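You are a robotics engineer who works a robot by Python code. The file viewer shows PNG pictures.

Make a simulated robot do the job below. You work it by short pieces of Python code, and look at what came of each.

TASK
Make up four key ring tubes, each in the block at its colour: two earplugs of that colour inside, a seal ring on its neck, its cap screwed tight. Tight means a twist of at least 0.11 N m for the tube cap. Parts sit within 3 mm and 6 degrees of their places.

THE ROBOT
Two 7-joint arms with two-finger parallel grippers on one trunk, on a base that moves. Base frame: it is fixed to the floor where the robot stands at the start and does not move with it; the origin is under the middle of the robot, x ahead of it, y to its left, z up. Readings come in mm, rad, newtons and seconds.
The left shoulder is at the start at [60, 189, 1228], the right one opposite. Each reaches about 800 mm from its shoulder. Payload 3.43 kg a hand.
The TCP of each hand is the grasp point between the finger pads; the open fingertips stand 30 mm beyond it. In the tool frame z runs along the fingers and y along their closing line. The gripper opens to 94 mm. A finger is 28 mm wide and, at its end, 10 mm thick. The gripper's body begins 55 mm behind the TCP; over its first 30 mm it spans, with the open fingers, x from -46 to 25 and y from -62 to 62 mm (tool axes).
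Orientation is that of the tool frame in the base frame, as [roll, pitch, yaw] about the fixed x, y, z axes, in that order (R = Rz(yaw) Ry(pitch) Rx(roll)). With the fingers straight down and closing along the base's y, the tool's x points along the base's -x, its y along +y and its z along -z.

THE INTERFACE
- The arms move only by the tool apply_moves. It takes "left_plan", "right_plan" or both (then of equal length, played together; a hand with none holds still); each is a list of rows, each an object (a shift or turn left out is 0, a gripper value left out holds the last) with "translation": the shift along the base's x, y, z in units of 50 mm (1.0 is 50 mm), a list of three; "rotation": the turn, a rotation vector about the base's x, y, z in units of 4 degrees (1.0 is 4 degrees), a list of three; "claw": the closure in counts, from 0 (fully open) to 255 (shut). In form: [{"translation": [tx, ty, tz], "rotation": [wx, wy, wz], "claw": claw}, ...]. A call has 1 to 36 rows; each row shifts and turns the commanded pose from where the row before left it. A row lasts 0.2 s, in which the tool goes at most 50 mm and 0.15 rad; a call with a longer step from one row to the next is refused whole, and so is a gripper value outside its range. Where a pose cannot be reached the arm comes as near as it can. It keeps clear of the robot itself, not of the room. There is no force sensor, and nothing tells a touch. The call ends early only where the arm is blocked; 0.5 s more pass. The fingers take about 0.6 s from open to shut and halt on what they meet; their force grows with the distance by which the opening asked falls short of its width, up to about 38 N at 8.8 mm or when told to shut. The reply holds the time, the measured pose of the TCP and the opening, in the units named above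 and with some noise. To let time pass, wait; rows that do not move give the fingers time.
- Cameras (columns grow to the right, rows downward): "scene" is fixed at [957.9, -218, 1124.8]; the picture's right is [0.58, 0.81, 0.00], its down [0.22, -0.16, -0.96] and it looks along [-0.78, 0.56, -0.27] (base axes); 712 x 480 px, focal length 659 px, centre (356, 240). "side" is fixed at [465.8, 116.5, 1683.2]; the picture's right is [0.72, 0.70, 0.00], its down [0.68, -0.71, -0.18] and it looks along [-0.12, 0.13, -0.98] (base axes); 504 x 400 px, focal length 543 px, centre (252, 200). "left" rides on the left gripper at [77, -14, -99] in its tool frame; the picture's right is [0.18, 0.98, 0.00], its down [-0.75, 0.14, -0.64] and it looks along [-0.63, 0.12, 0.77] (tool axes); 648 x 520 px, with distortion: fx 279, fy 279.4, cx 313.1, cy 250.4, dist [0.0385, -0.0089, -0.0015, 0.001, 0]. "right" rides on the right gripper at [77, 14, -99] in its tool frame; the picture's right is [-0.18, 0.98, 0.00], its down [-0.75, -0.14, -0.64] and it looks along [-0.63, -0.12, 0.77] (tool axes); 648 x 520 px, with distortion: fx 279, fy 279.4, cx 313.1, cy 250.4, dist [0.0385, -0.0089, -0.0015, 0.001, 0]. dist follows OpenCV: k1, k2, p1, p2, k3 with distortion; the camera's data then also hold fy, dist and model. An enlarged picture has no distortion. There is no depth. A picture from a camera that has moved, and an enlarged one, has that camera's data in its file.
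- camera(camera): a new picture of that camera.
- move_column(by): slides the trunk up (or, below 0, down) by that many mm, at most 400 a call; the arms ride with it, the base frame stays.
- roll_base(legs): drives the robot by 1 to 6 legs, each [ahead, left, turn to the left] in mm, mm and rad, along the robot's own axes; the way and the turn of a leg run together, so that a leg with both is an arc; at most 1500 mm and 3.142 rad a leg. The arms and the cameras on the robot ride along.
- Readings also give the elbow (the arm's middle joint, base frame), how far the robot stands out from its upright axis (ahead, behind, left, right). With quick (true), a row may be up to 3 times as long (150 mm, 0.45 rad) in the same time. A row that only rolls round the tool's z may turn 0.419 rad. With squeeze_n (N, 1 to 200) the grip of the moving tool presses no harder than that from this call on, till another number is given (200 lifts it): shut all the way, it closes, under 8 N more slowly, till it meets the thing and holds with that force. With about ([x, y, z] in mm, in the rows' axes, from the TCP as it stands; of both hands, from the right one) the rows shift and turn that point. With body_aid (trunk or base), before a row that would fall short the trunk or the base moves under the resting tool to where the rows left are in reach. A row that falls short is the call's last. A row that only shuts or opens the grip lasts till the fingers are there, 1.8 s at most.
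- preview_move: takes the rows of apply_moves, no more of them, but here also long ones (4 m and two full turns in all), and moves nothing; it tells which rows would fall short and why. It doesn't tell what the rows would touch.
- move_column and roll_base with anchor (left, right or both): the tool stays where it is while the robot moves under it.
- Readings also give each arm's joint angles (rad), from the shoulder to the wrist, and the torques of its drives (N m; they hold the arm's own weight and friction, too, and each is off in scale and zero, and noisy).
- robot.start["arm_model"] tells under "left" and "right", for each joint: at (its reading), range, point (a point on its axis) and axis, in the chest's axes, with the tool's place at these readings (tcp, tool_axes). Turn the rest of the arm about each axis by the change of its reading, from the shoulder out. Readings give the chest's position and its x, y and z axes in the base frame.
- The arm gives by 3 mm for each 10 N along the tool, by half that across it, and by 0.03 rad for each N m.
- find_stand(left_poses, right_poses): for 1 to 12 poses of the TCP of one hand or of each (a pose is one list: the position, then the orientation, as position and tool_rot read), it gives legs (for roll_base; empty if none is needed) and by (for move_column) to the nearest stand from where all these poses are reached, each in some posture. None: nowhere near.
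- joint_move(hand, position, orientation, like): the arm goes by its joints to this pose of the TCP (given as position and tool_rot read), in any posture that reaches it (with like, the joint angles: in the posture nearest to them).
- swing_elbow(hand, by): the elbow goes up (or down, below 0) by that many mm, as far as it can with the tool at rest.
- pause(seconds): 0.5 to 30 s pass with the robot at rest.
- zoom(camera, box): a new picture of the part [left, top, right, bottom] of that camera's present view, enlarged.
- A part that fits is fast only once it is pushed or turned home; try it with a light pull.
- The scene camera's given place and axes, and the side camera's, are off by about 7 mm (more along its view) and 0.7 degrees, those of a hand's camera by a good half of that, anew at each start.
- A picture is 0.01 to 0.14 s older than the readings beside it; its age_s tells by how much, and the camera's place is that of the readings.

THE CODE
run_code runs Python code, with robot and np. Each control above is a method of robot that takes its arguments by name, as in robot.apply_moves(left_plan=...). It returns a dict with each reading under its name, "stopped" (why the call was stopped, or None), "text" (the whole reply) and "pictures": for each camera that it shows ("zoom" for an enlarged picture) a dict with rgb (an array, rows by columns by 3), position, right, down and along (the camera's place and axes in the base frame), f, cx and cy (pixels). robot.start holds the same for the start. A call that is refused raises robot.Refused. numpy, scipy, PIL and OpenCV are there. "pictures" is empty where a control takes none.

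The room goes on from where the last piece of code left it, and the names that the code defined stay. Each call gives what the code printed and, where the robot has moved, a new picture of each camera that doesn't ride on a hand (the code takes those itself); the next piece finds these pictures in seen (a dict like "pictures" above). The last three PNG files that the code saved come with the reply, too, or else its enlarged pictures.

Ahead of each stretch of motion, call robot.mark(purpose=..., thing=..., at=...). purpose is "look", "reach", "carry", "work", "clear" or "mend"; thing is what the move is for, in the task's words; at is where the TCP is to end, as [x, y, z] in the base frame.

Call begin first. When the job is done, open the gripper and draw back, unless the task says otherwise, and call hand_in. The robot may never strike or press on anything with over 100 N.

Request:
begin()

```text
The code runs in /workdir/runs/start0.
t: 0.0
left_position: [317.8, 342.1, 1088.3]
left_tool_rot: [-3.141, -0.004, 3.141]
left_gripper_width: 93.8
left_joint angles: [0.532, 0.028, 0.548, 1.979, 0.0, 0.588, -0.532]
left_joint torques: [-0.33, -7.25, -7.5, -3.52, -0.02, -0.04, 0.01]
left_elbow: [163.1, 249.2, 1502.5]
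right_position: [350.1, 10.7, 1098.3]
right_tool_rot: [-3.14, -0.002, 3.141]
right_gripper_width: 94.1
right_joint angles: [-0.602, 0.36, 0.138, 2.009, 0.0, 0.635, 0.602]
right_joint torques: [-0.04, -10.47, -7.39, -4.15, 0.01, -0.01, 0.02]
right_elbow: [195.0, -98.5, 1502.3]
trunk travel left (down, up): [-800.0, 190.0]
robot x, y, heading: [-1.6, -1.9, 0.003]
stands out: [405.0, 230.0, 404.0, 279.0]
chest position: [0.4, 1.9, 1227.6]
chest axes: [[1.0, 0.0, -0.001], [0.0, 1.0, -0.001], [0.001, 0.001, 1.0]]
at 0 s; pictures: scene, side
```

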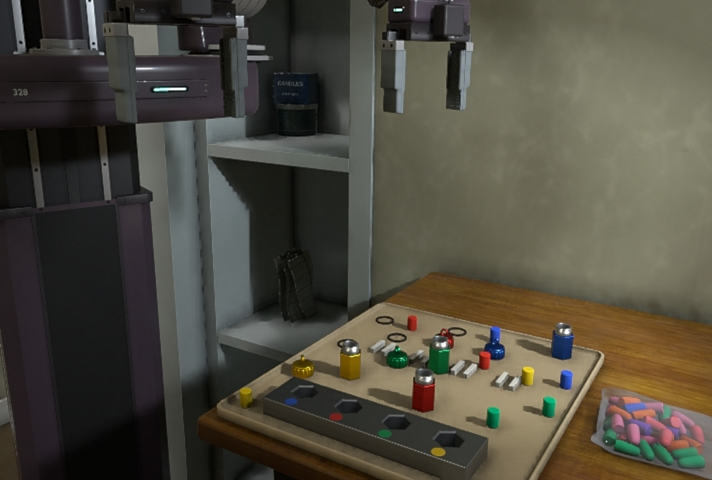

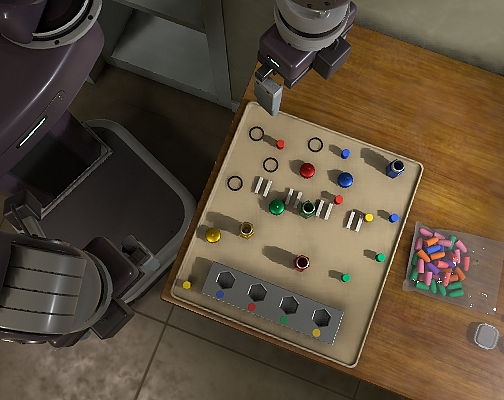

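```python
import json
print(robot.start.keys())
print(robot.start['text'] if 'text' in robot.start else '')
print(json.dumps(robot.start['arm_model'],default=lambda o: o.tolist() if hasattr(o,'tolist') else str(o)))
for k,v in robot.start['pictures'].items():
    print(k,{a:b for a,b in v.items() if a!='rgb'})
z1=robot.zoom(camera='side',box=[160,90,440,380])
z2=robot.zoom(camera='scene',box=[200,280,620,480])
for z in (z1,z2):
    v=z['pictures']['zoom']; print(v['rgb'].shape,{a:b for a,b in v.items() if a!='rgb'})
```

```text
dict_keys(['stopped', 'text', 't', 'left_position', 'left_tool_rot', 'left_gripper_width', 'left_joint angles', 'left_joint torques', 'left_elbow', 'right_position', 'right_tool_rot', 'right_gripper_width', 'right_joint angles', 'right_joint torques', 'right_elbow', 'trunk travel left (down, up)', 'robot x, y, heading', 'stands out', 'chest position', 'chest axes', 'pictures', 'arm_model'])
t: 0.0
left_position: [317.8, 342.1, 1088.3]
left_tool_rot: [-3.141, -0.004, 3.141]
left_gripper_width: 93.8
left_joint angles: [0.532, 0.028, 0.548, 1.979, 0.0, 0.588, -0.532]
left_joint torques: [-0.33, -7.25, -7.5, -3.52, -0.02, -0.04, 0.01]
left_elbow: [163.1, 249.2, 1502.5]
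right_position: [350.1, 10.7, 1098.3]
right_tool_rot: [-3.14, -0.002, 3.141]
right_gripper_width: 94.1
right_joint angles: [-0.602, 0.36, 0.138, 2.009, 0.0, 0.635, 0.602]
right_joint torques: [-0.04, -10.47, -7.39, -4.15, 0.01, -0.01, 0.02]
right_elbow: [195.0, -98.5, 1502.3]
trunk travel left (down, up): [-800.0, 190.0]
robot x, y, heading: [-1.6, -1.9, 0.003]
stands out: [405.0, 230.0, 404.0, 279.0]
chest position: [0.4, 1.9, 1227.6]
chest axes: [[1.0, 0.0, -0.001], [0.0, 1.0, -0.001], [0.001, 0.001, 1.0]]
{"left": {"at": [0.53302, 0.02758, 0.54838, 1.97833, -0.00017, 0.5873, -0.53302], "range": [[-2.25147, 2.25147], [-0.31416, 2.70526], [-0.45379, 1.65806], [0.03491, 2.56563], [-2.86234, 2.86234], [-2.00713, 0.95993], [-3.00197, 3.00197]], "point": [[58.9, 187.8, -99.4], [58.8, 187.7, 0.6], [62.4, 189.7, 159.3], [161.8, 248.3, 273.8], [228.0, 287.4, 221.1], [316.0, 339.3, 68.1], [316.0, 339.4, -1.9]], "axis": [[-0.001, -0.001, 1.0], [-0.5081, 0.8613, 0.0003], [-0.5081, 0.8613, 0.0003], [-0.5081, 0.8613, 0.0003], [-0.4782, -0.2824, 0.8316], [-0.508, 0.8614, 0.0004], [-0.001, -0.0011, 1.0]], "slides": [false, false, false, false, false, false, false], "tcp": [316.2, 339.6, -136.9], "tool_axes": [[-1.0, 0.0001, -0.001], [0.0001, 1.0, 0.0011], [0.001, 0.0011, -1.0]]}, "right": {"at": [-0.60161, 0.35919, 0.13806, 2.0087, 0.0, 0.63565, 0.60161], "range": [[-2.25147, 2.25147], [-0.31416, 2.70526], [-0.45379, 1.65806], [0.03491, 2.56563], [-2.86234, 2.86234], [-2.00713, 0.95993], [-3.00197, 3.00197]], "point": [[58.9, -189.9, -99.7], [58.8, -190.0, 0.3], [104.6, -158.6, 149.0], [192.1, -98.6, 272.1], [257.5, -53.7, 223.2], [347.7, 8.3, 75.3], [347.7, 8.3, 5.3]], "axis": [[0.001, 0.001, -1.0], [-0.5659, 0.8245, 0.0002], [-0.5659, 0.8245, 0.0002], [-0.5659, 0.8245, 0.0002], [0.4903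, 0.3368, -0.8038], [-0.566, 0.8244, 0.0002], [0.001, 0.0009, -1.0]], "slides": [false, false, false, false, false, false, false], "tcp": [347.9, 8.5, -129.7], "tool_axes": [[-1.0, 0.0, -0.001], [0.0, 1.0, 0.0009], [0.001, 0.0009, -1.0]]}}
scene {'position': array([ 957.9, -218. , 1124.8]), 'right': array([0.5844, 0.8114, 0.    ]), 'down': array([ 0.2174, -0.1566, -0.9635]), 'along': array([-0.7818,  0.5631, -0.2679]), 'f': 659.4, 'cx': 356.0, 'cy': 240.0, 'age_s': 0.041}
right {'position': array([ 272.2,   25.1, 1195.3]), 'right': array([ 0.1855,  0.9826, -0.0013]), 'down': array([ 0.754 , -0.1414,  0.6415]), 'along': array([ 0.6302, -0.12  , -0.7672]), 'f': 279.0, 'cx': 313.1, 'cy': 250.4, 'fy': 279.4, 'dist': array([ 0.0385, -0.0089, -0.0015,  0.001 ,  0.    ]), 'model': 'radial', 'age_s': 0.044}
left {'position': array([ 241.4,  326.5, 1186.4]), 'right': array([-1.839e-01,  9.829e-01, -7.000e-04]), 'down': array([0.7527, 0.1412, 0.6429]), 'along': array([ 0.6321,  0.1178, -0.7659]), 'f': 279.0, 'cx': 313.1, 'cy': 250.4, 'fy': 279.4, 'dist': array([ 0.0385, -0.0089, -0.0015,  0.001 ,  0.    ]), 'model': 'radial', 'age_s': 0.032}
side {'position': array([ 465.8,  116.5, 1683.2]), 'right': array([0.7189, 0.6951, 0.    ]), 'down': array([ 0.684 , -0.7075, -0.178 ]), 'along': array([-0.1237,  0.128 , -0.984 ]), 'f': 543.4, 'cx': 252.0, 'cy': 200.0, 'age_s': 0.037}
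(400, 504, 3) {'position': array([ 465.8,  116.5, 1683.2]), 'right': array([0.7189, 0.6951, 0.    ]), 'down': array([ 0.684 , -0.7075, -0.178 ]), 'along': array([-0.1237,  0.128 , -0.984 ]), 'f': 749.6, 'cx': 185.8, 'cy': 151.7, 'age_s': 0.037}
(480, 712, 3) {'position': array([ 957.9, -218. , 1124.8]), 'right': array([0.5844, 0.8114, 0.    ]), 'down': array([ 0.2174, -0.1566, -0.9635]), 'along': array([-0.7818,  0.5631, -0.2679]), 'f': 1117.8, 'cx': 264.5, 'cy': 73.1, 'age_s': 0.041}
at 0 s; pictures: 002_zoom.png, 003_zoom.png
```

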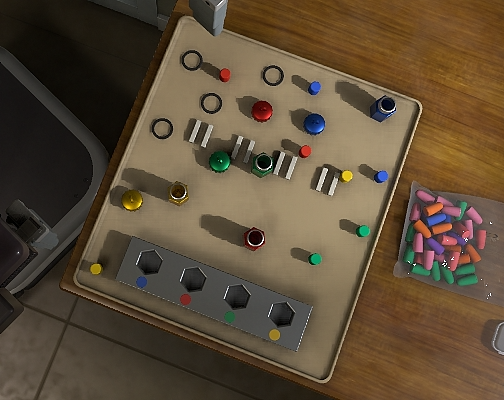

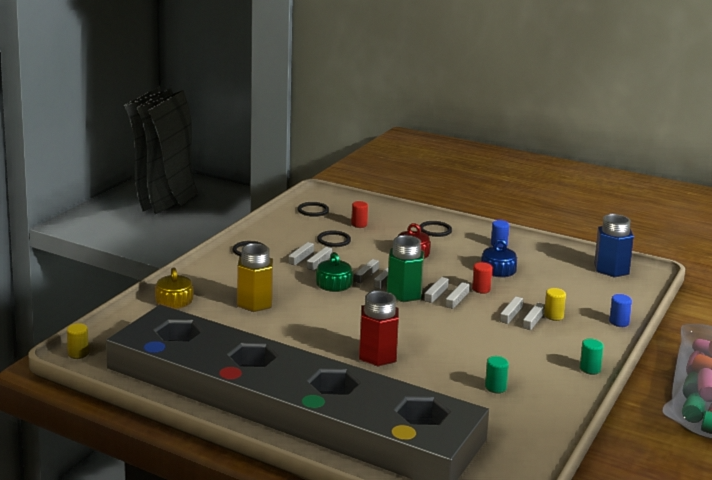

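```python
from PIL import Image
import cv2, pickle
PICS={}
def zm(cam,box,name=None,save=True):
    z=robot.zoom(camera=cam,box=[int(b) for b in box])
    v=z['pictures']['zoom']
    if name:
        PICS[name]=v
        if save: Image.fromarray(v['rgb']).save(name+'.png')
    return v
zm('scene',[225,340,385,448],'sc_a')
zm('scene',[350,300,510,408],'sc_b')
zm('scene',[460,310,620,418],'sc_c')
for k,v in PICS.items(): print(k,v['f'],v['cx'],v['cy'],v['rgb'].shape)
```

```text
sc_a 2930.6 582.7 -444.4 (480, 712, 3)
sc_b 2930.6 27.1 -266.7 (480, 712, 3)
sc_c 2930.6 -461.8 -311.1 (480, 712, 3)
at 0 s; pictures: sc_a.png, sc_b.png, sc_c.png
```

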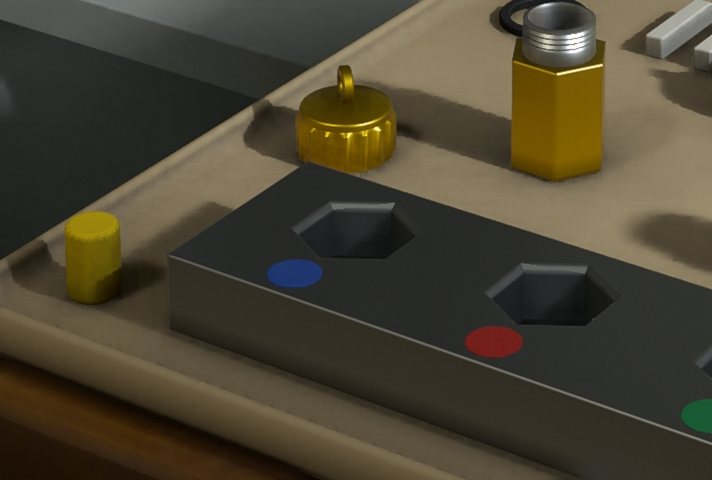

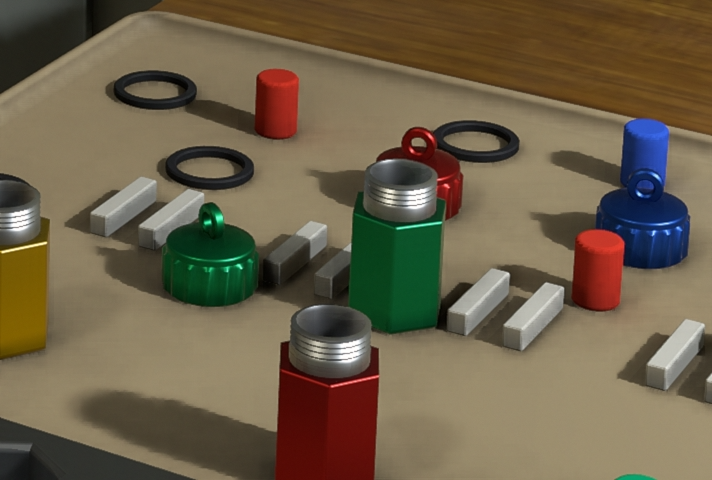

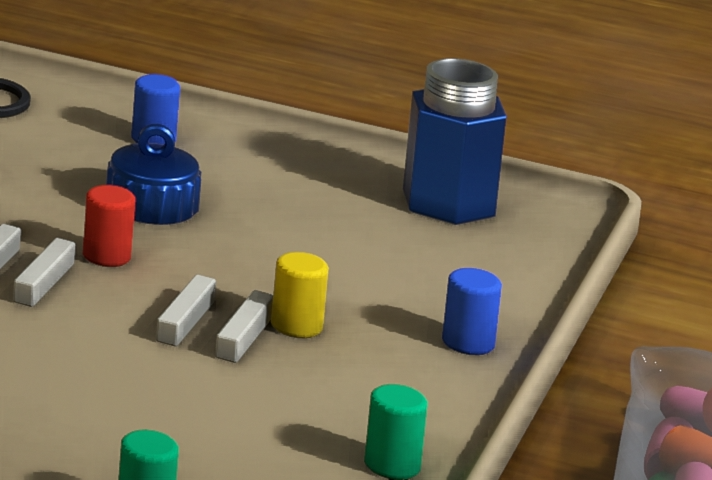

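```python
zm('side',[215,115,341,215],'sd_a')
zm('side',[295,135,421,235],'sd_b')
zm('side',[170,215,296,315],'sd_c')
for k,v in PICS.items(): print(k,v['f'],v['cx'],v['cy'],v['rgb'].shape)
```

```text
sc_a 2930.6 582.7 -444.4 (480, 712, 3)
sc_b 2930.6 27.1 -266.7 (480, 712, 3)
sc_c 2930.6 -461.8 -311.1 (480, 712, 3)
sd_a 2173.7 148.0 340.0 (400, 504, 3)
sd_b 2173.7 -172.0 260.0 (400, 504, 3)
sd_c 2173.7 328.0 -60.0 (400, 504, 3)
at 0 s; pictures: sd_a.png, sd_b.png, sd_c.png
```

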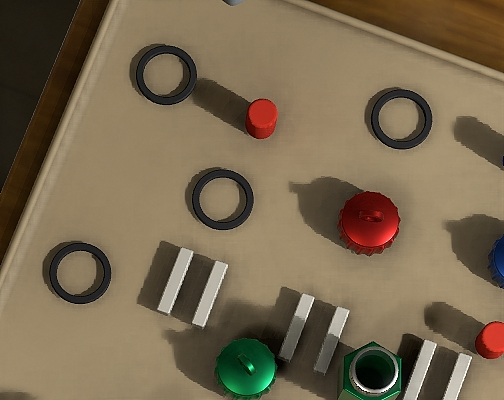

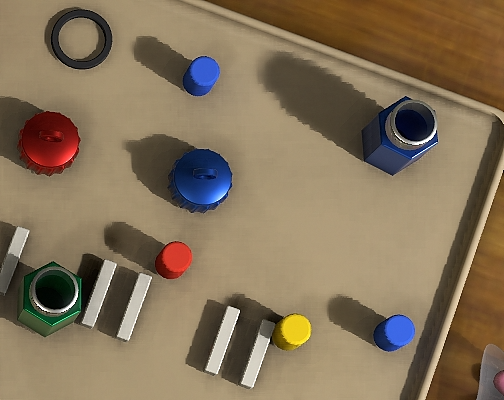

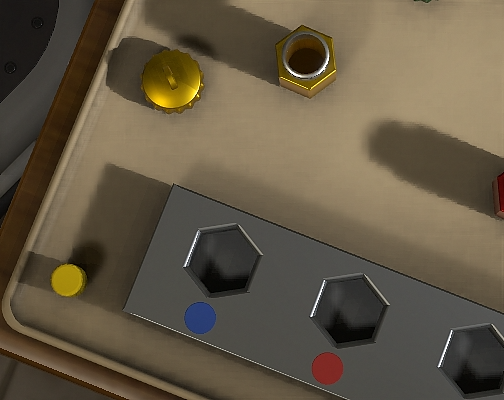

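```python
zm('side',[270,235,396,335+0],'sd_d',save=False)
zm('side',[250,270,376,370],'sd_e')
for c in ('left','right'):
    v=robot.camera(camera=c)['pictures'][c]; PICS[c+'0']=v; Image.fromarray(v['rgb']).save(c+'0.png')
```

```text
at 0 s; pictures: sd_e.png, left0.png, right0.png
```

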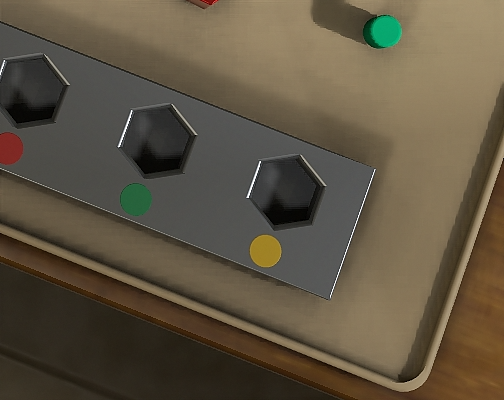

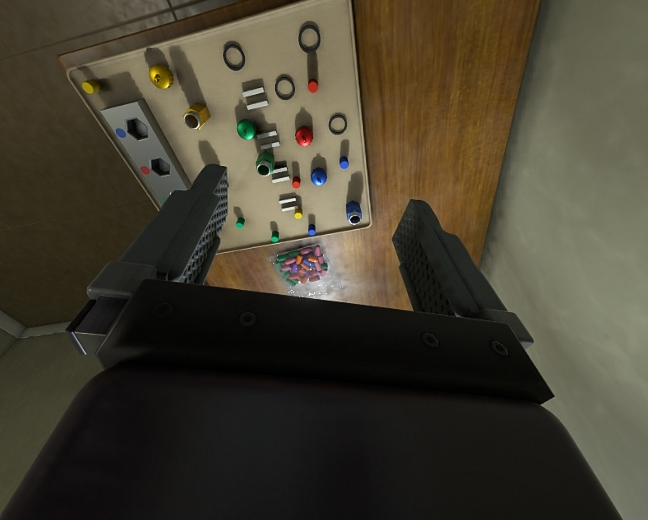

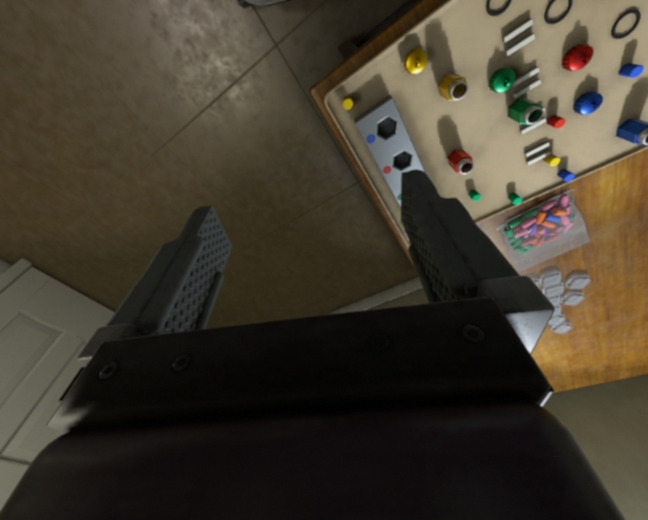

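```python
from scipy.spatial.transform import Rotation as Rot
from scipy.optimize import least_squares
np.set_printoptions(precision=2,suppress=True,linewidth=160)
def camR(v): return np.array([v['right'],v['down'],v['along']],float)
def proj(v,P):
    P=np.atleast_2d(np.array(P,float)); q=(P-np.array(v['position']))@camR(v).T
    x=q[:,0]/q[:,2]; y=q[:,1]/q[:,2]
    if 'dist' in v and v['dist'] is not None:
        k1,k2,p1,p2,k3=v['dist']; r2=x*x+y*y; d=1+k1*r2+k2*r2**2+k3*r2**3
        x,y=x*d+2*p1*x*y+p2*(r2+2*x*x), y*d+p1*(r2+2*y*y)+2*p2*x*y
    return np.c_[v['f']*x+v['cx'],v.get('fy',v['f'])*y+v['cy']]
def ray(v,uv):
    x=(uv[0]-v['cx'])/v['f']; y=(uv[1]-v['cy'])/v.get('fy',v['f'])
    if 'dist' in v and v['dist'] is not None:
        p=cv2.undistortPoints(np.array([[[x,y]]],float),np.eye(3),np.array(v['dist'],float))[0,0]; x,y=p
    d=camR(v).T@np.array([x,y,1.]); return np.array(v['position'],float),d/np.linalg.norm(d)
def tri(obs):
    A=np.zeros((3,3)); b=np.zeros(3); rs=[ray(v,uv) for v,uv in obs]
    for o,d in rs:
        M=np.eye(3)-np.outer(d,d); A+=M; b+=M@o
    P=np.linalg.solve(A,b)
    return P,[np.linalg.norm(np.cross(P-o,d)) for o,d in rs]
def onz(v,uv,z):
    o,d=ray(v,uv); return o+d*(z-o[2])/d[2]
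S0=robot.start['pictures']
p=PICS
pts={
'plugY1':[(p['sd_c'],(68,280)),(p['sc_a'],(93,225))],
'dotB':[(p['sd_c'],(200,318)),(p['sc_a'],(295,273))],
'dotR':[(p['sd_c'],(327,368)),(p['sc_a'],(493,342))],
'tubeY':[(p['sd_c'],(306,55)),(p['sc_a'],(559,17))],
'tubeG':[(p['sd_b'],(54,289)),(p['sc_b'],(400,173))],
'tubeB':[(p['sd_b'],(412,122)),(p['sc_c'],(462,72))],
'ring1':[(p['sd_a'],(166,74)),(p['sc_b'],(155,87))],
'ring2':[(p['sd_a'],(222,199)),(p['sc_b'],(209,165))],
'ring3':[(p['sd_a'],(401,119)),(p['sc_b'],(476,138))],
'plugR1':[(p['sd_a'],(261,113)),(p['sc_b'],(277,77))],
'plugB1':[(p['sd_b'],(203,70)),(p['sc_c'],(157,83))],
'plugR2':[(p['sd_b'],(175,257)),(p['sc_c'],(111,195))],
'plugY2':[(p['sd_b'],(295,329)),(p['sc_c'],(302,264))],
'plugB2':[(p['sd_b'],(398,330)),(p['sc_c'],(474,279))],
}
for k,o in pts.items():
    P,e=tri(o); print(k,P,np.round(e,1), 'L',proj(p['left0'],P)[0],'R',proj(p['right0'],P)[0])
```

```text
plugY1 [374.21  57.73 781.49] [0.1 0.1] L [85.14 92.81] R [351.67 105.75]
dotB [423.96  84.5  782.53] [0.1 0.1] L [118.45 137.6 ] R [373.63 139.86]
dotR [474.96 105.83 781.67] [0.5 0.5] L [142.99 174.32] R [388.95 170.28]
tubeY [381.55 190.09 803.19] [0.5 0.5] L [189.88 126.31] R [462.29  93.16]
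tubeG [429.66 286.38 801.7 ] [0.9 0.9] L [262.56 173.98] R [535.54 117.44]
tubeB [488.57 442.3  799.75] [1.2 1.2] L [354.27 222.65] R [649.28 138.15]
ring1 [273.07 326.45 764.26] [0.6 0.6] L [308.63  44.73] R [607.52 -66.2 ]
ring2 [329.62 302.75 763.73] [0.7 0.7] L [283.73  93.5 ] R [560.37  12.34]
ring3 [360.89 383.35 763.13] [0.8 0.8] L [336.83 129.58] R [625.73  28.57]
plugR1 [317.83 338.88 779.58] [0.5 0.5] L [311.94  91.86] R [612.15 -11.01]
plugB1 [409.55 405.22 778.14] [1. 1.] L [343.72 168.56] R [635.52  73.96]
plugR2 [456.14 336.47 778.67] [0.9 0.9] L [294.8  188.59] R [559.39 125.16]
plugY2 [512.74 348.62 777.65] [1.5 1.5] L [297.13 218.58] R [553.6  162.38]
plugB2 [544.   378.35 777.49] [1.7 1.7] L [310.7  235.18] R [567.55 177.75]
at 0 s; pictures: none, as the robot has not moved
```

```python
import time
t=time.time()
v=zm('left',[70,40,232,170],'l_a'); print({a:b for a,b in v.items() if a!='rgb'})
zm('left',[210,10,372,140],'l_b')
zm('left',[220,120,382,250],'l_c')
print(time.time()-t)
```

```text
{'position': array([ 241.4,  326.5, 1186.4]), 'right': array([-0.18,  0.98, -0.  ]), 'down': array([0.75, 0.14, 0.64]), 'along': array([ 0.63,  0.12, -0.77]), 'f': 1140.1, 'cx': 971.7, 'cy': 838.7, 'age_s': 0.032}
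4.918858051300049
at 0 s; pictures: l_a.png, l_b.png, l_c.png
```

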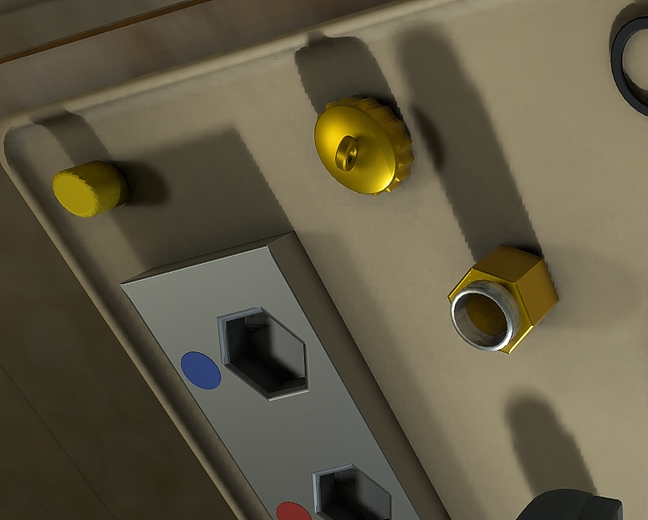

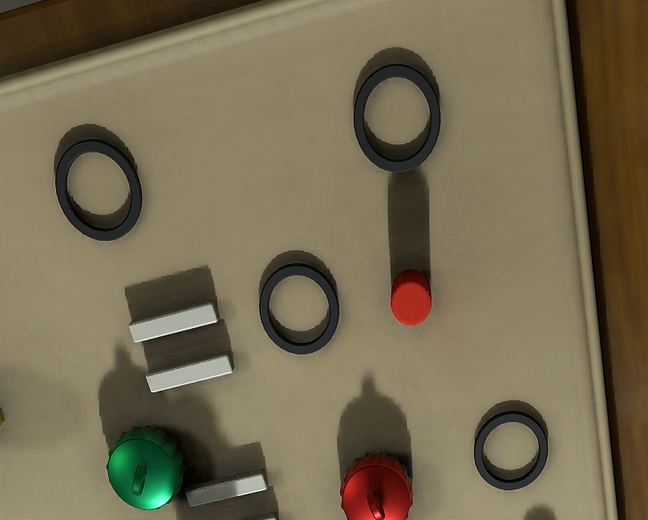

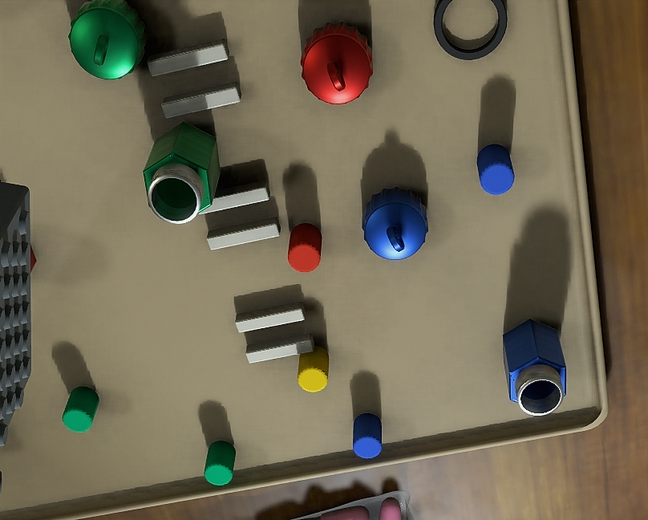

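```python
SZ={'scene':(712,480),'side':(504,400),'left':(648,520),'right':(648,520)}
BASE={c:{k:v for k,v in S0[c].items() if k!='rgb'} for c in S0}
def mosaic(cam,box,mag=6,name=None):
    W,H=SZ[cam]; tw,th=W/mag,H/mag
    l,t,r,b=box
    nx=max(1,int(np.ceil((r-l-tw)/(tw*0.88)))+1); ny=max(1,int(np.ceil((b-t-th)/(th*0.88)))+1)
    xs=np.linspace(l,r-tw,nx) if nx>1 else [(l+r-tw)/2]; ys=np.linspace(t,b-th,ny) if ny>1 else [(t+b-th)/2]
    tiles=[]
    for y in ys:
        for x in xs:
            x_=min(max(0,x),W-tw); y_=min(max(0,y),H-th)
            tiles.append(robot.zoom(camera=cam,box=[int(round(x_)),int(round(y_)),int(round(x_+tw)),int(round(y_+th))])['pictures']['zoom'])
    F=BASE[cam]['f']*mag
    ex=np.array([[(0-v['cx'])/v['f'],(0-v['cy'])/v['f'],(W-v['cx'])/v['f'],(H-v['cy'])/v['f']] for v in tiles])
    x0,y0,x1,y1=ex[:,0].min(),ex[:,1].min(),ex[:,2].max(),ex[:,3].max()
    cw,ch=int((x1-x0)*F)+1,int((y1-y0)*F)+1; cx,cy=-x0*F,-y0*F
    acc=np.zeros((ch,cw,3),np.float32); wt=np.zeros((ch,cw),np.float32)
    yy,xx=np.mgrid[0:H,0:W]; w0=(np.minimum(np.minimum(xx,W-1-xx),np.minimum(yy,H-1-yy)).clip(0,30)/30.).astype(np.float32)+1e-4
    for v in tiles:
        s=F/v['f']; M=np.array([[s,0,cx-s*v['cx']],[0,s,cy-s*v['cy']]])
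        w=cv2.warpAffine(w0,M,(cw,ch)); im=cv2.warpAffine(v['rgb'].astype(np.float32),M,(cw,ch),flags=cv2.INTER_CUBIC,borderMode=cv2.BORDER_REPLICATE)
        acc+=im*w[...,None]; wt+=w
    out={k:np.mean([np.array(v[k],float) for v in tiles],0) for k in ('position','right','down','along')}
    out.update(rgb=(acc/np.maximum(wt,1e-6)[...,None]).clip(0,255).astype(np.uint8),f=F,cx=cx,cy=cy,cam=cam)
    out['pos_sd']=np.std([v['position'] for v in tiles],0)
    if name: PICS[name]=out
    return out
t=time.time()
mosaic('side',[172,115,412,352],6,'M_side0'); print(time.time()-t)
mosaic('scene',[232,308,582,480],6,'M_scene0'); print(time.time()-t)
for k in ('M_side0','M_scene0'):
    print(PICS[k]['rgb'].shape,PICS[k]['pos_sd']); Image.fromarray(PICS[k]['rgb']).save(k+'.png')
```

```text
9.366413354873657
17.948265552520752
(1422, 1443, 3) [0. 0. 0.]
(1033, 2100, 3) [0. 0. 0.]
at 0 s; pictures: M_side0.png
```

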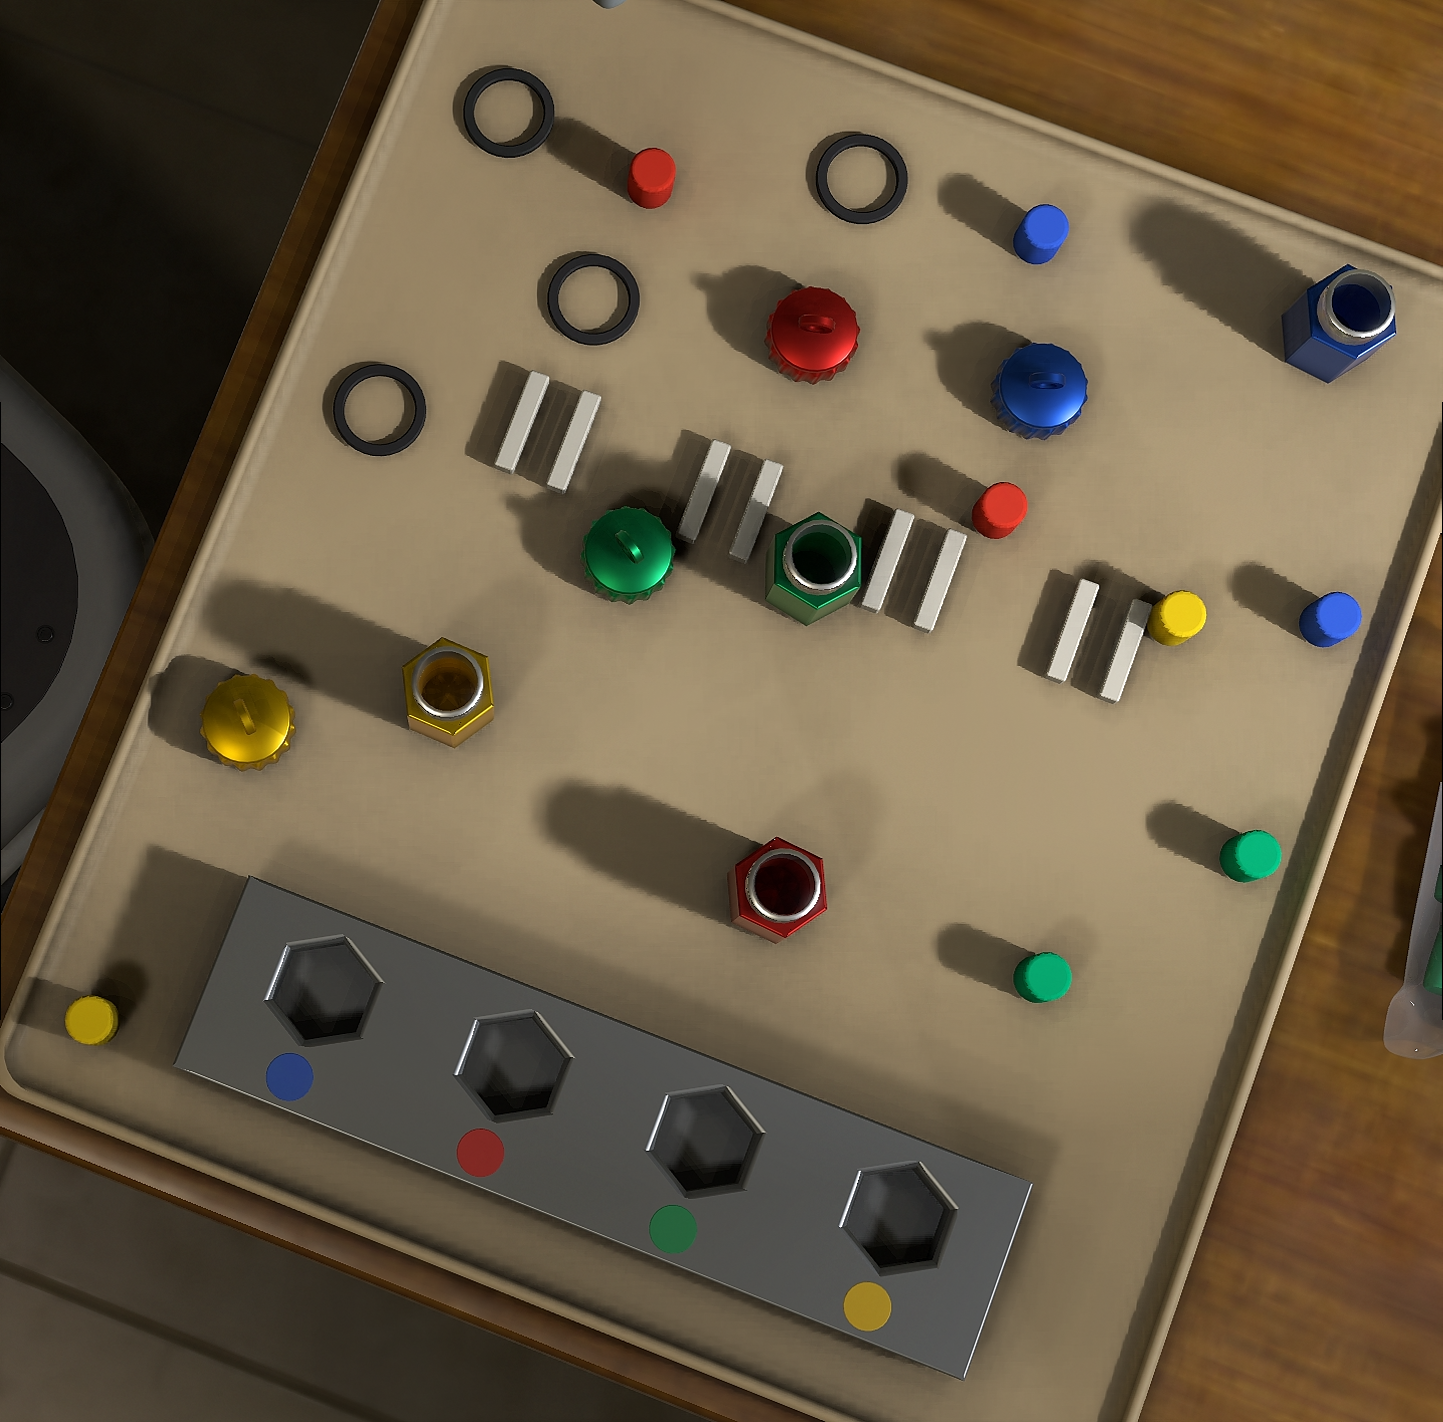

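View /workdir/runs/start0/M_scene0.png

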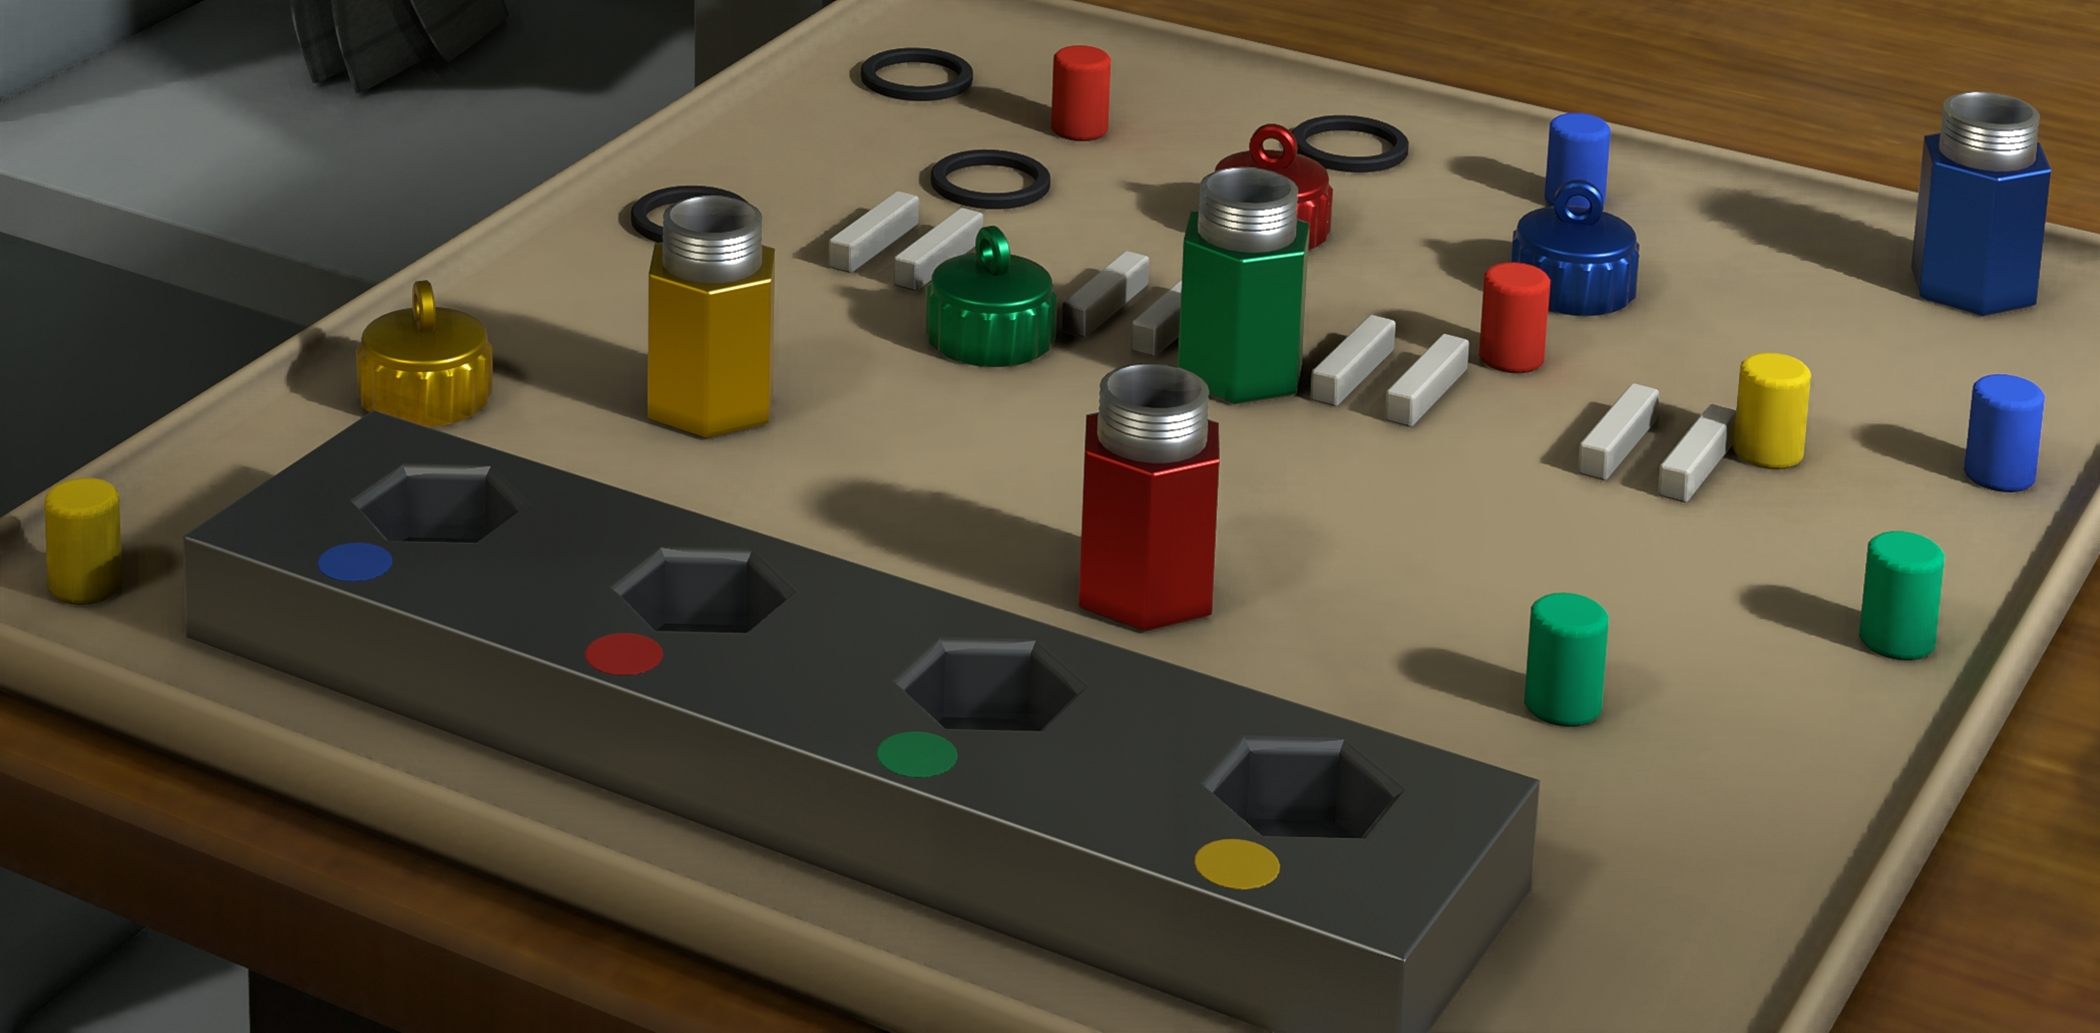

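```python
mosaic('left',[75,15,375,250],6,'M_left0')
mosaic('right',[335,20,640,215],5,'M_right0')
for k in ('M_left0','M_right0'):
    print(PICS[k]['rgb'].shape,PICS[k]['pos_sd'],PICS[k]['position']); Image.fromarray(PICS[k]['rgb']).save(k+'.png')
```

```text
(1383, 1780, 3) [0. 0. 0.] [ 241.4  326.5 1186.4]
(959, 1478, 3) [0. 0. 0.] [ 272.2   25.1 1195.3]
at 0 s; pictures: M_left0.png, M_right0.png
```

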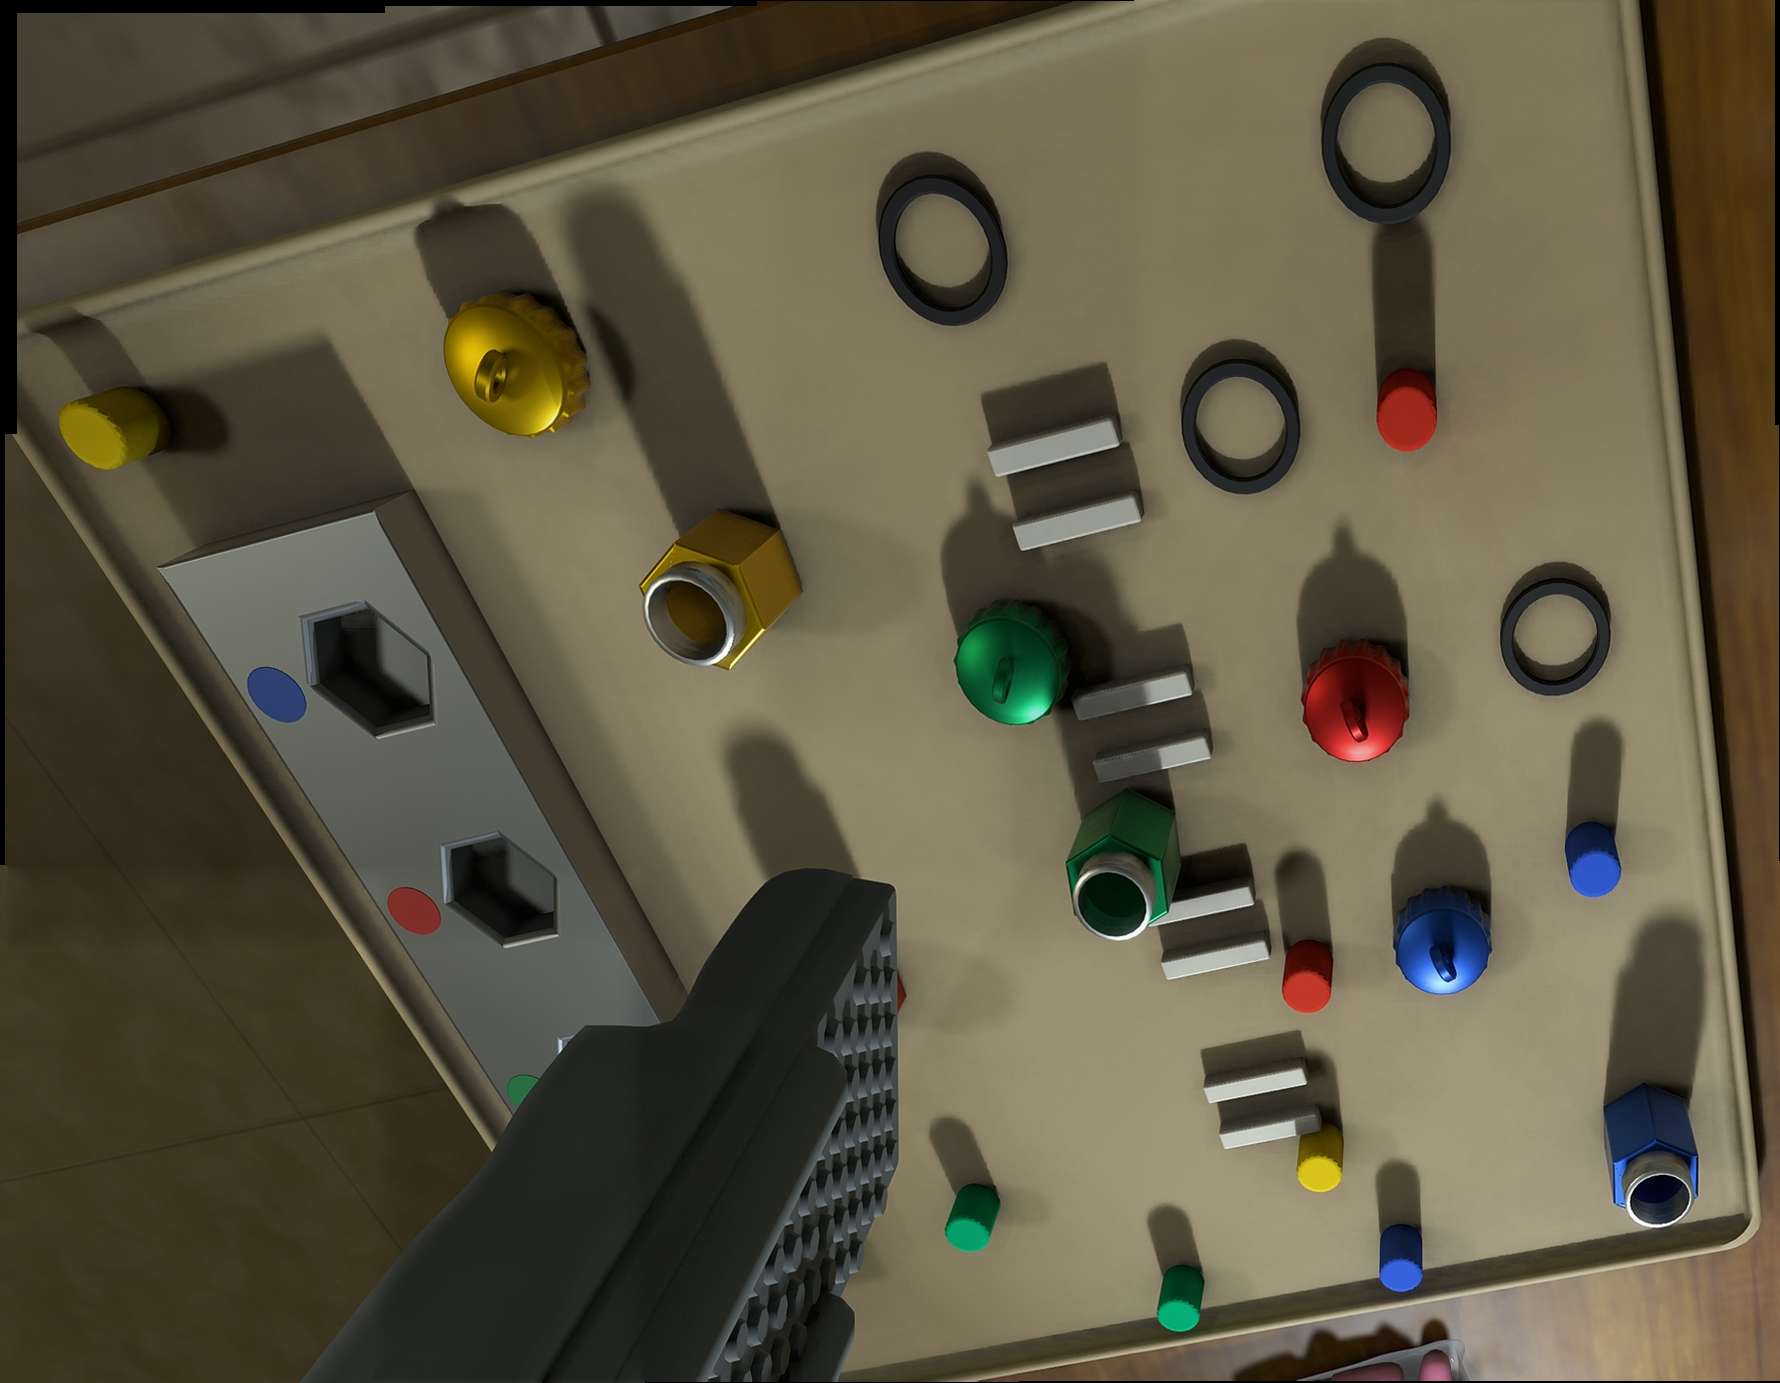

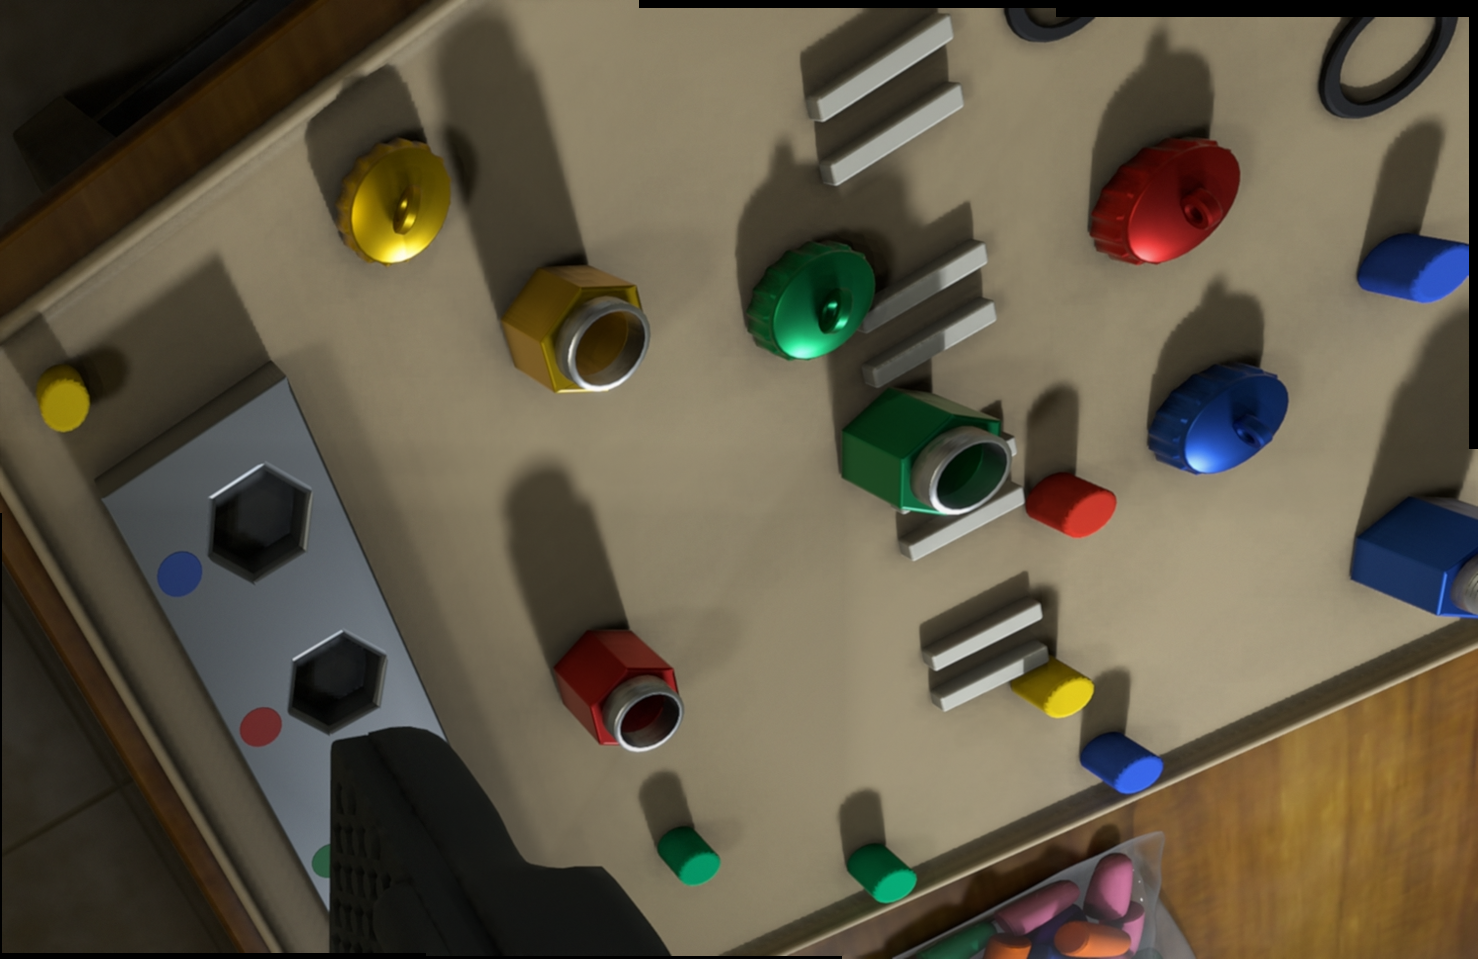

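```python
VN=['M_side0','M_scene0','M_left0','M_right0']
O={
'dotB':[(289,1076),(355,561),(276,694),(179,573)],
'dotR':[(480,1152),(624,653),(414,910),(260,727)],
'dotG':[(673,1229),(917,754),None,None],
'dotY':[(867,1306),(1237,864),None,None],
'c1':[(249,876),(371,413),(376,511),(287,378)],
'c2':[(175,1064),(186,538),(161,568),(103,499)],
'c3':[(964,1379),(1404,960),None,None],
'c4':[(1032,1184),(1538,780),None,None],
'ring1':[(509,111),(917,70),(1386,144),None],
'ring2':[(594,298),(991,174),(1241,427),None],
'ring3':[(862,177),(1352,138),(1556,638),None],
'ring4':[(380,409),None,(943,251),None],
'plugY1':[(91,1019),(82,496),(92,436),(64,404)],
'plugR1':[(653,170),(1082,57),(1407,420),None],
'plugB1':[(1046,226),(1580,126),(1596,873),None],
'plugR2':[(1003,504),(1517,278),(1307,988),(1090,511)],
'plugY2':[(1182,613),(1775,369),(1320,1171),(1068,697)],
'plugB2':[(1338,614),(2008,391),(1401,1272),(1138,773)],
'plugG1':[(1257,853),(1905,549),(1179,1312),(893,882)],
'plugG2':[(1047,975),(1570,612),(968,1231),(697,865)],
'tubeY':[(448,683),(712,216),(688,619),(607,346)],
'tubeR':[(785,885),(1154,387),None,(648,716)],
'tubeG':[(821,554),(1249,186),(1111,903),(966,473)],
'tubeB':[(1361,303),(1991,109),(1659,1198),None],
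'eyeY':[(246,715),(423,303),(492,376),(406,211)],
'eyeG':[(628,545),(991,250),(1003,679),(832,313)],
'eyeR':[(816,324),(1273,146),(1354,720),(1202,209)],
'eyeB':[(1046,381),(1579,202),(1443,963),(1252,432)],
}
def adj(v,d):
    w=dict(v); R=Rot.from_rotvec(d[3:6]).as_matrix()
    w['position']=np.array(v['position'])+d[:3]
    M=camR(v); U,_,Vt=np.linalg.svd(M); M=U@Vt
    w['right'],w['down'],w['along']=(R@M.T).T
    return w
names=list(O)
P0=np.array([tri([(PICS[n],uv) for n,uv in zip(VN,O[k]) if uv])[0] for k in names])
SIG={'M_side0':(4,0.007),'M_scene0':(4,0.007),'M_left0':(2.3,0.004),'M_right0':(2.3,0.004)}
def res(x):
    D=x[:24].reshape(4,6); P=x[24:].reshape(-1,3); r=[]
    for j,n in enumerate(VN):
        v=adj(PICS[n],D[j]); idx=[i for i,k in enumerate(names) if O[k][j]]
        r.append((proj(v,P[idx])-np.array([O[names[i]][j] for i in idx])).ravel()/1.0)
        r.append(D[j,:3]/SIG[n][0]); r.append(D[j,3:]/SIG[n][1])
    for pre in ('plug','ring','tube','dot'):
        z=P[[i for i,k in enumerate(names) if k.startswith(pre)],2]; r.append((z-z.mean())/0.2)
    return np.concatenate(r)
s=least_squares(res,np.r_[np.zeros(24),P0.ravel()],loss='soft_l1',x_scale=np.r_[np.tile([1,1,1,.001,.001,.001],4),np.ones(P0.size)])
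D0=s.x[:24].reshape(4,6); PP=dict(zip(names,s.x[24:].reshape(-1,3)))
print(np.sqrt(np.mean(s.fun**2)))
for n,d in zip(VN,D0): print(n,d[:3],np.degrees(d[3:]))
for k in names: print(k,PP[k])
```

```text
0.7580859324256426
M_side0 [ 0.13 -1.38 -2.43] [0.   0.17 0.31]
M_scene0 [ 2.29 -3.23  2.81] [ 0.31 -0.64  0.37]
M_left0 [-0.75 -1.01  2.29] [-0.03 -0.21  0.05]
M_right0 [ 0.01  7.16 -2.51] [-0.56  0.14 -0.28]
dotB [421.42  83.08 776.87]
dotR [473.02 104.95 776.92]
dotG [524.55 126.82 776.85]
dotY [576.   148.68 776.82]
c1 [375.19 114.09 776.15]
c2 [396.85  63.36 776.13]
c3 [607.64 152.93 776.45]
c4 [585.96 203.56 776.79]
ring1 [269.17 325.33 759.03]
ring2 [326.2  302.13 759.06]
ring3 [357.21 383.31 759.1 ]
ring4 [304.88 235.29 759.02]
plugY1 [371.22  55.67 775.02]
plugR1 [314.7  338.14 775.02]
plugB1 [406.77 404.85 774.95]
plugR2 [452.9  336.78 774.83]
plugY2 [510.01 348.79 774.96]
plugB2 [541.46 378.93 774.97]
plugG1 [569.69 313.36 774.99]
plugG2 [550.94 248.09 774.95]
tubeY [378.21 188.87 798.13]
tubeR [481.6  213.2  798.16]
tubeG [427.04 285.51 798.21]
tubeB [485.86 442.08 798.26]
eyeY [342.65 144.43 777.13]
eyeG [385.89 253.59 776.64]
eyeR [379.57 337.47 776.89]
eyeB [437.78 370.98 777.01]
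at 0 s; pictures: none, as the robot has not moved
```

```python
from scipy.ndimage import map_coordinates, gaussian_filter1d
TH=np.linspace(0,2*np.pi,72,endpoint=False)
def circ(x,y,z,r): return np.c_[x+r*np.cos(TH),y+r*np.sin(TH),np.full(len(TH),z)]
def hexa(x,y,z,a,yaw):  # yaw = direction of a flat's normal
    t=yaw+np.pi/6+np.arange(6)*np.pi/3; R=a/np.cos(np.pi/6); return np.c_[x+R*np.cos(t),y+R*np.sin(t),np.full(6,z)]
COL='BRGY'
M={'z0':756.3,'pr':6.5,'ph':18.7,'ro':13.0,'ri':10.2,'rh':2.8,'ta':11.5,'thh':32.,'tht':42.,'tno':10.,'tni':8.3,'cr':13.3,'ch':12.5,
   'bx':491.4,'by':133.5,'byaw':np.arctan2(148.68-83.08,576-421.42),'bL':229.,'bW':55.,'bh':20.5,'sp':56.,'sv':6.,'sa':14.6,'syaw':0.,'dv':-19.,'dr':6.5}
for k in names:
    if k[:4] in('plug','ring','tube'): M[k+'x'],M[k+'y']=PP[k][:2]
    if k[:3]=='eye': M['cap'+k[3]+'x'],M['cap'+k[3]+'y']=PP[k][:2]
vs=adj(PICS['M_side0'],D0[0])
def hexyaw(v,pts,z):
    P=np.array([onz(v,q,z) for q in pts]); c=P.mean(0); d=P-c
    a=np.arctan2(d[:,1],d[:,0]); return c,np.hypot(d[:,0],d[:,1]).mean()*np.cos(np.pi/6),(np.angle(np.exp(6j*(a-np.pi/6)).sum())/6)
print('sockB',hexyaw(vs,[(346,935),(384,982),(363,1037),(302,1046),(264,999),(286,944)],776.6))
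print('sockY',hexyaw(vs,[(921,1161),(959,1209),(939,1265),(878,1275),(839,1227),(860,1170)],776.6))
for k,q in {'Y':[(444,637),(487,657),(494,707),(453,734),(408,714),(403,666)],'R':[(777,837),(822,856),(828,905),(787,934),(741,915),(736,866)],'G':[(819,512),(861,534),(862,583),(819,608),(776,586),(776,536)]}.items():
    c,a,y=hexyaw(vs,q,788.3); print(k,c,a,np.degrees(y)); M['tube'+k+'a']=y
d=onz(vs,(1349,264),788.3)-PP['tubeB']; M['tubeBa']=np.angle(np.exp(6j*(np.arctan2(d[1],d[0])-np.pi/6)))/6; print(np.degrees(M['tubeBa']),np.degrees(M['byaw']))
```

```text
sockB (array([411.8 , 106.12, 776.6 ]), np.float64(14.249789771576193), np.float64(0.4062161182253033))
sockY (array([566.34, 171.85, 776.6 ]), np.float64(14.188522380713906), np.float64(0.39979609657695464))
Y [378.34 189.04 788.3 ] 11.758933397845183 -9.985206835155736
R [481.73 213.48 788.3 ] 11.681783978945704 -9.803836955654418
G [427.26 286.03 788.3 ] 11.841515357482558 -15.26325023473646
-15.978648833915187 22.995189245141603
at 0 s; pictures: none, as the robot has not moved
```

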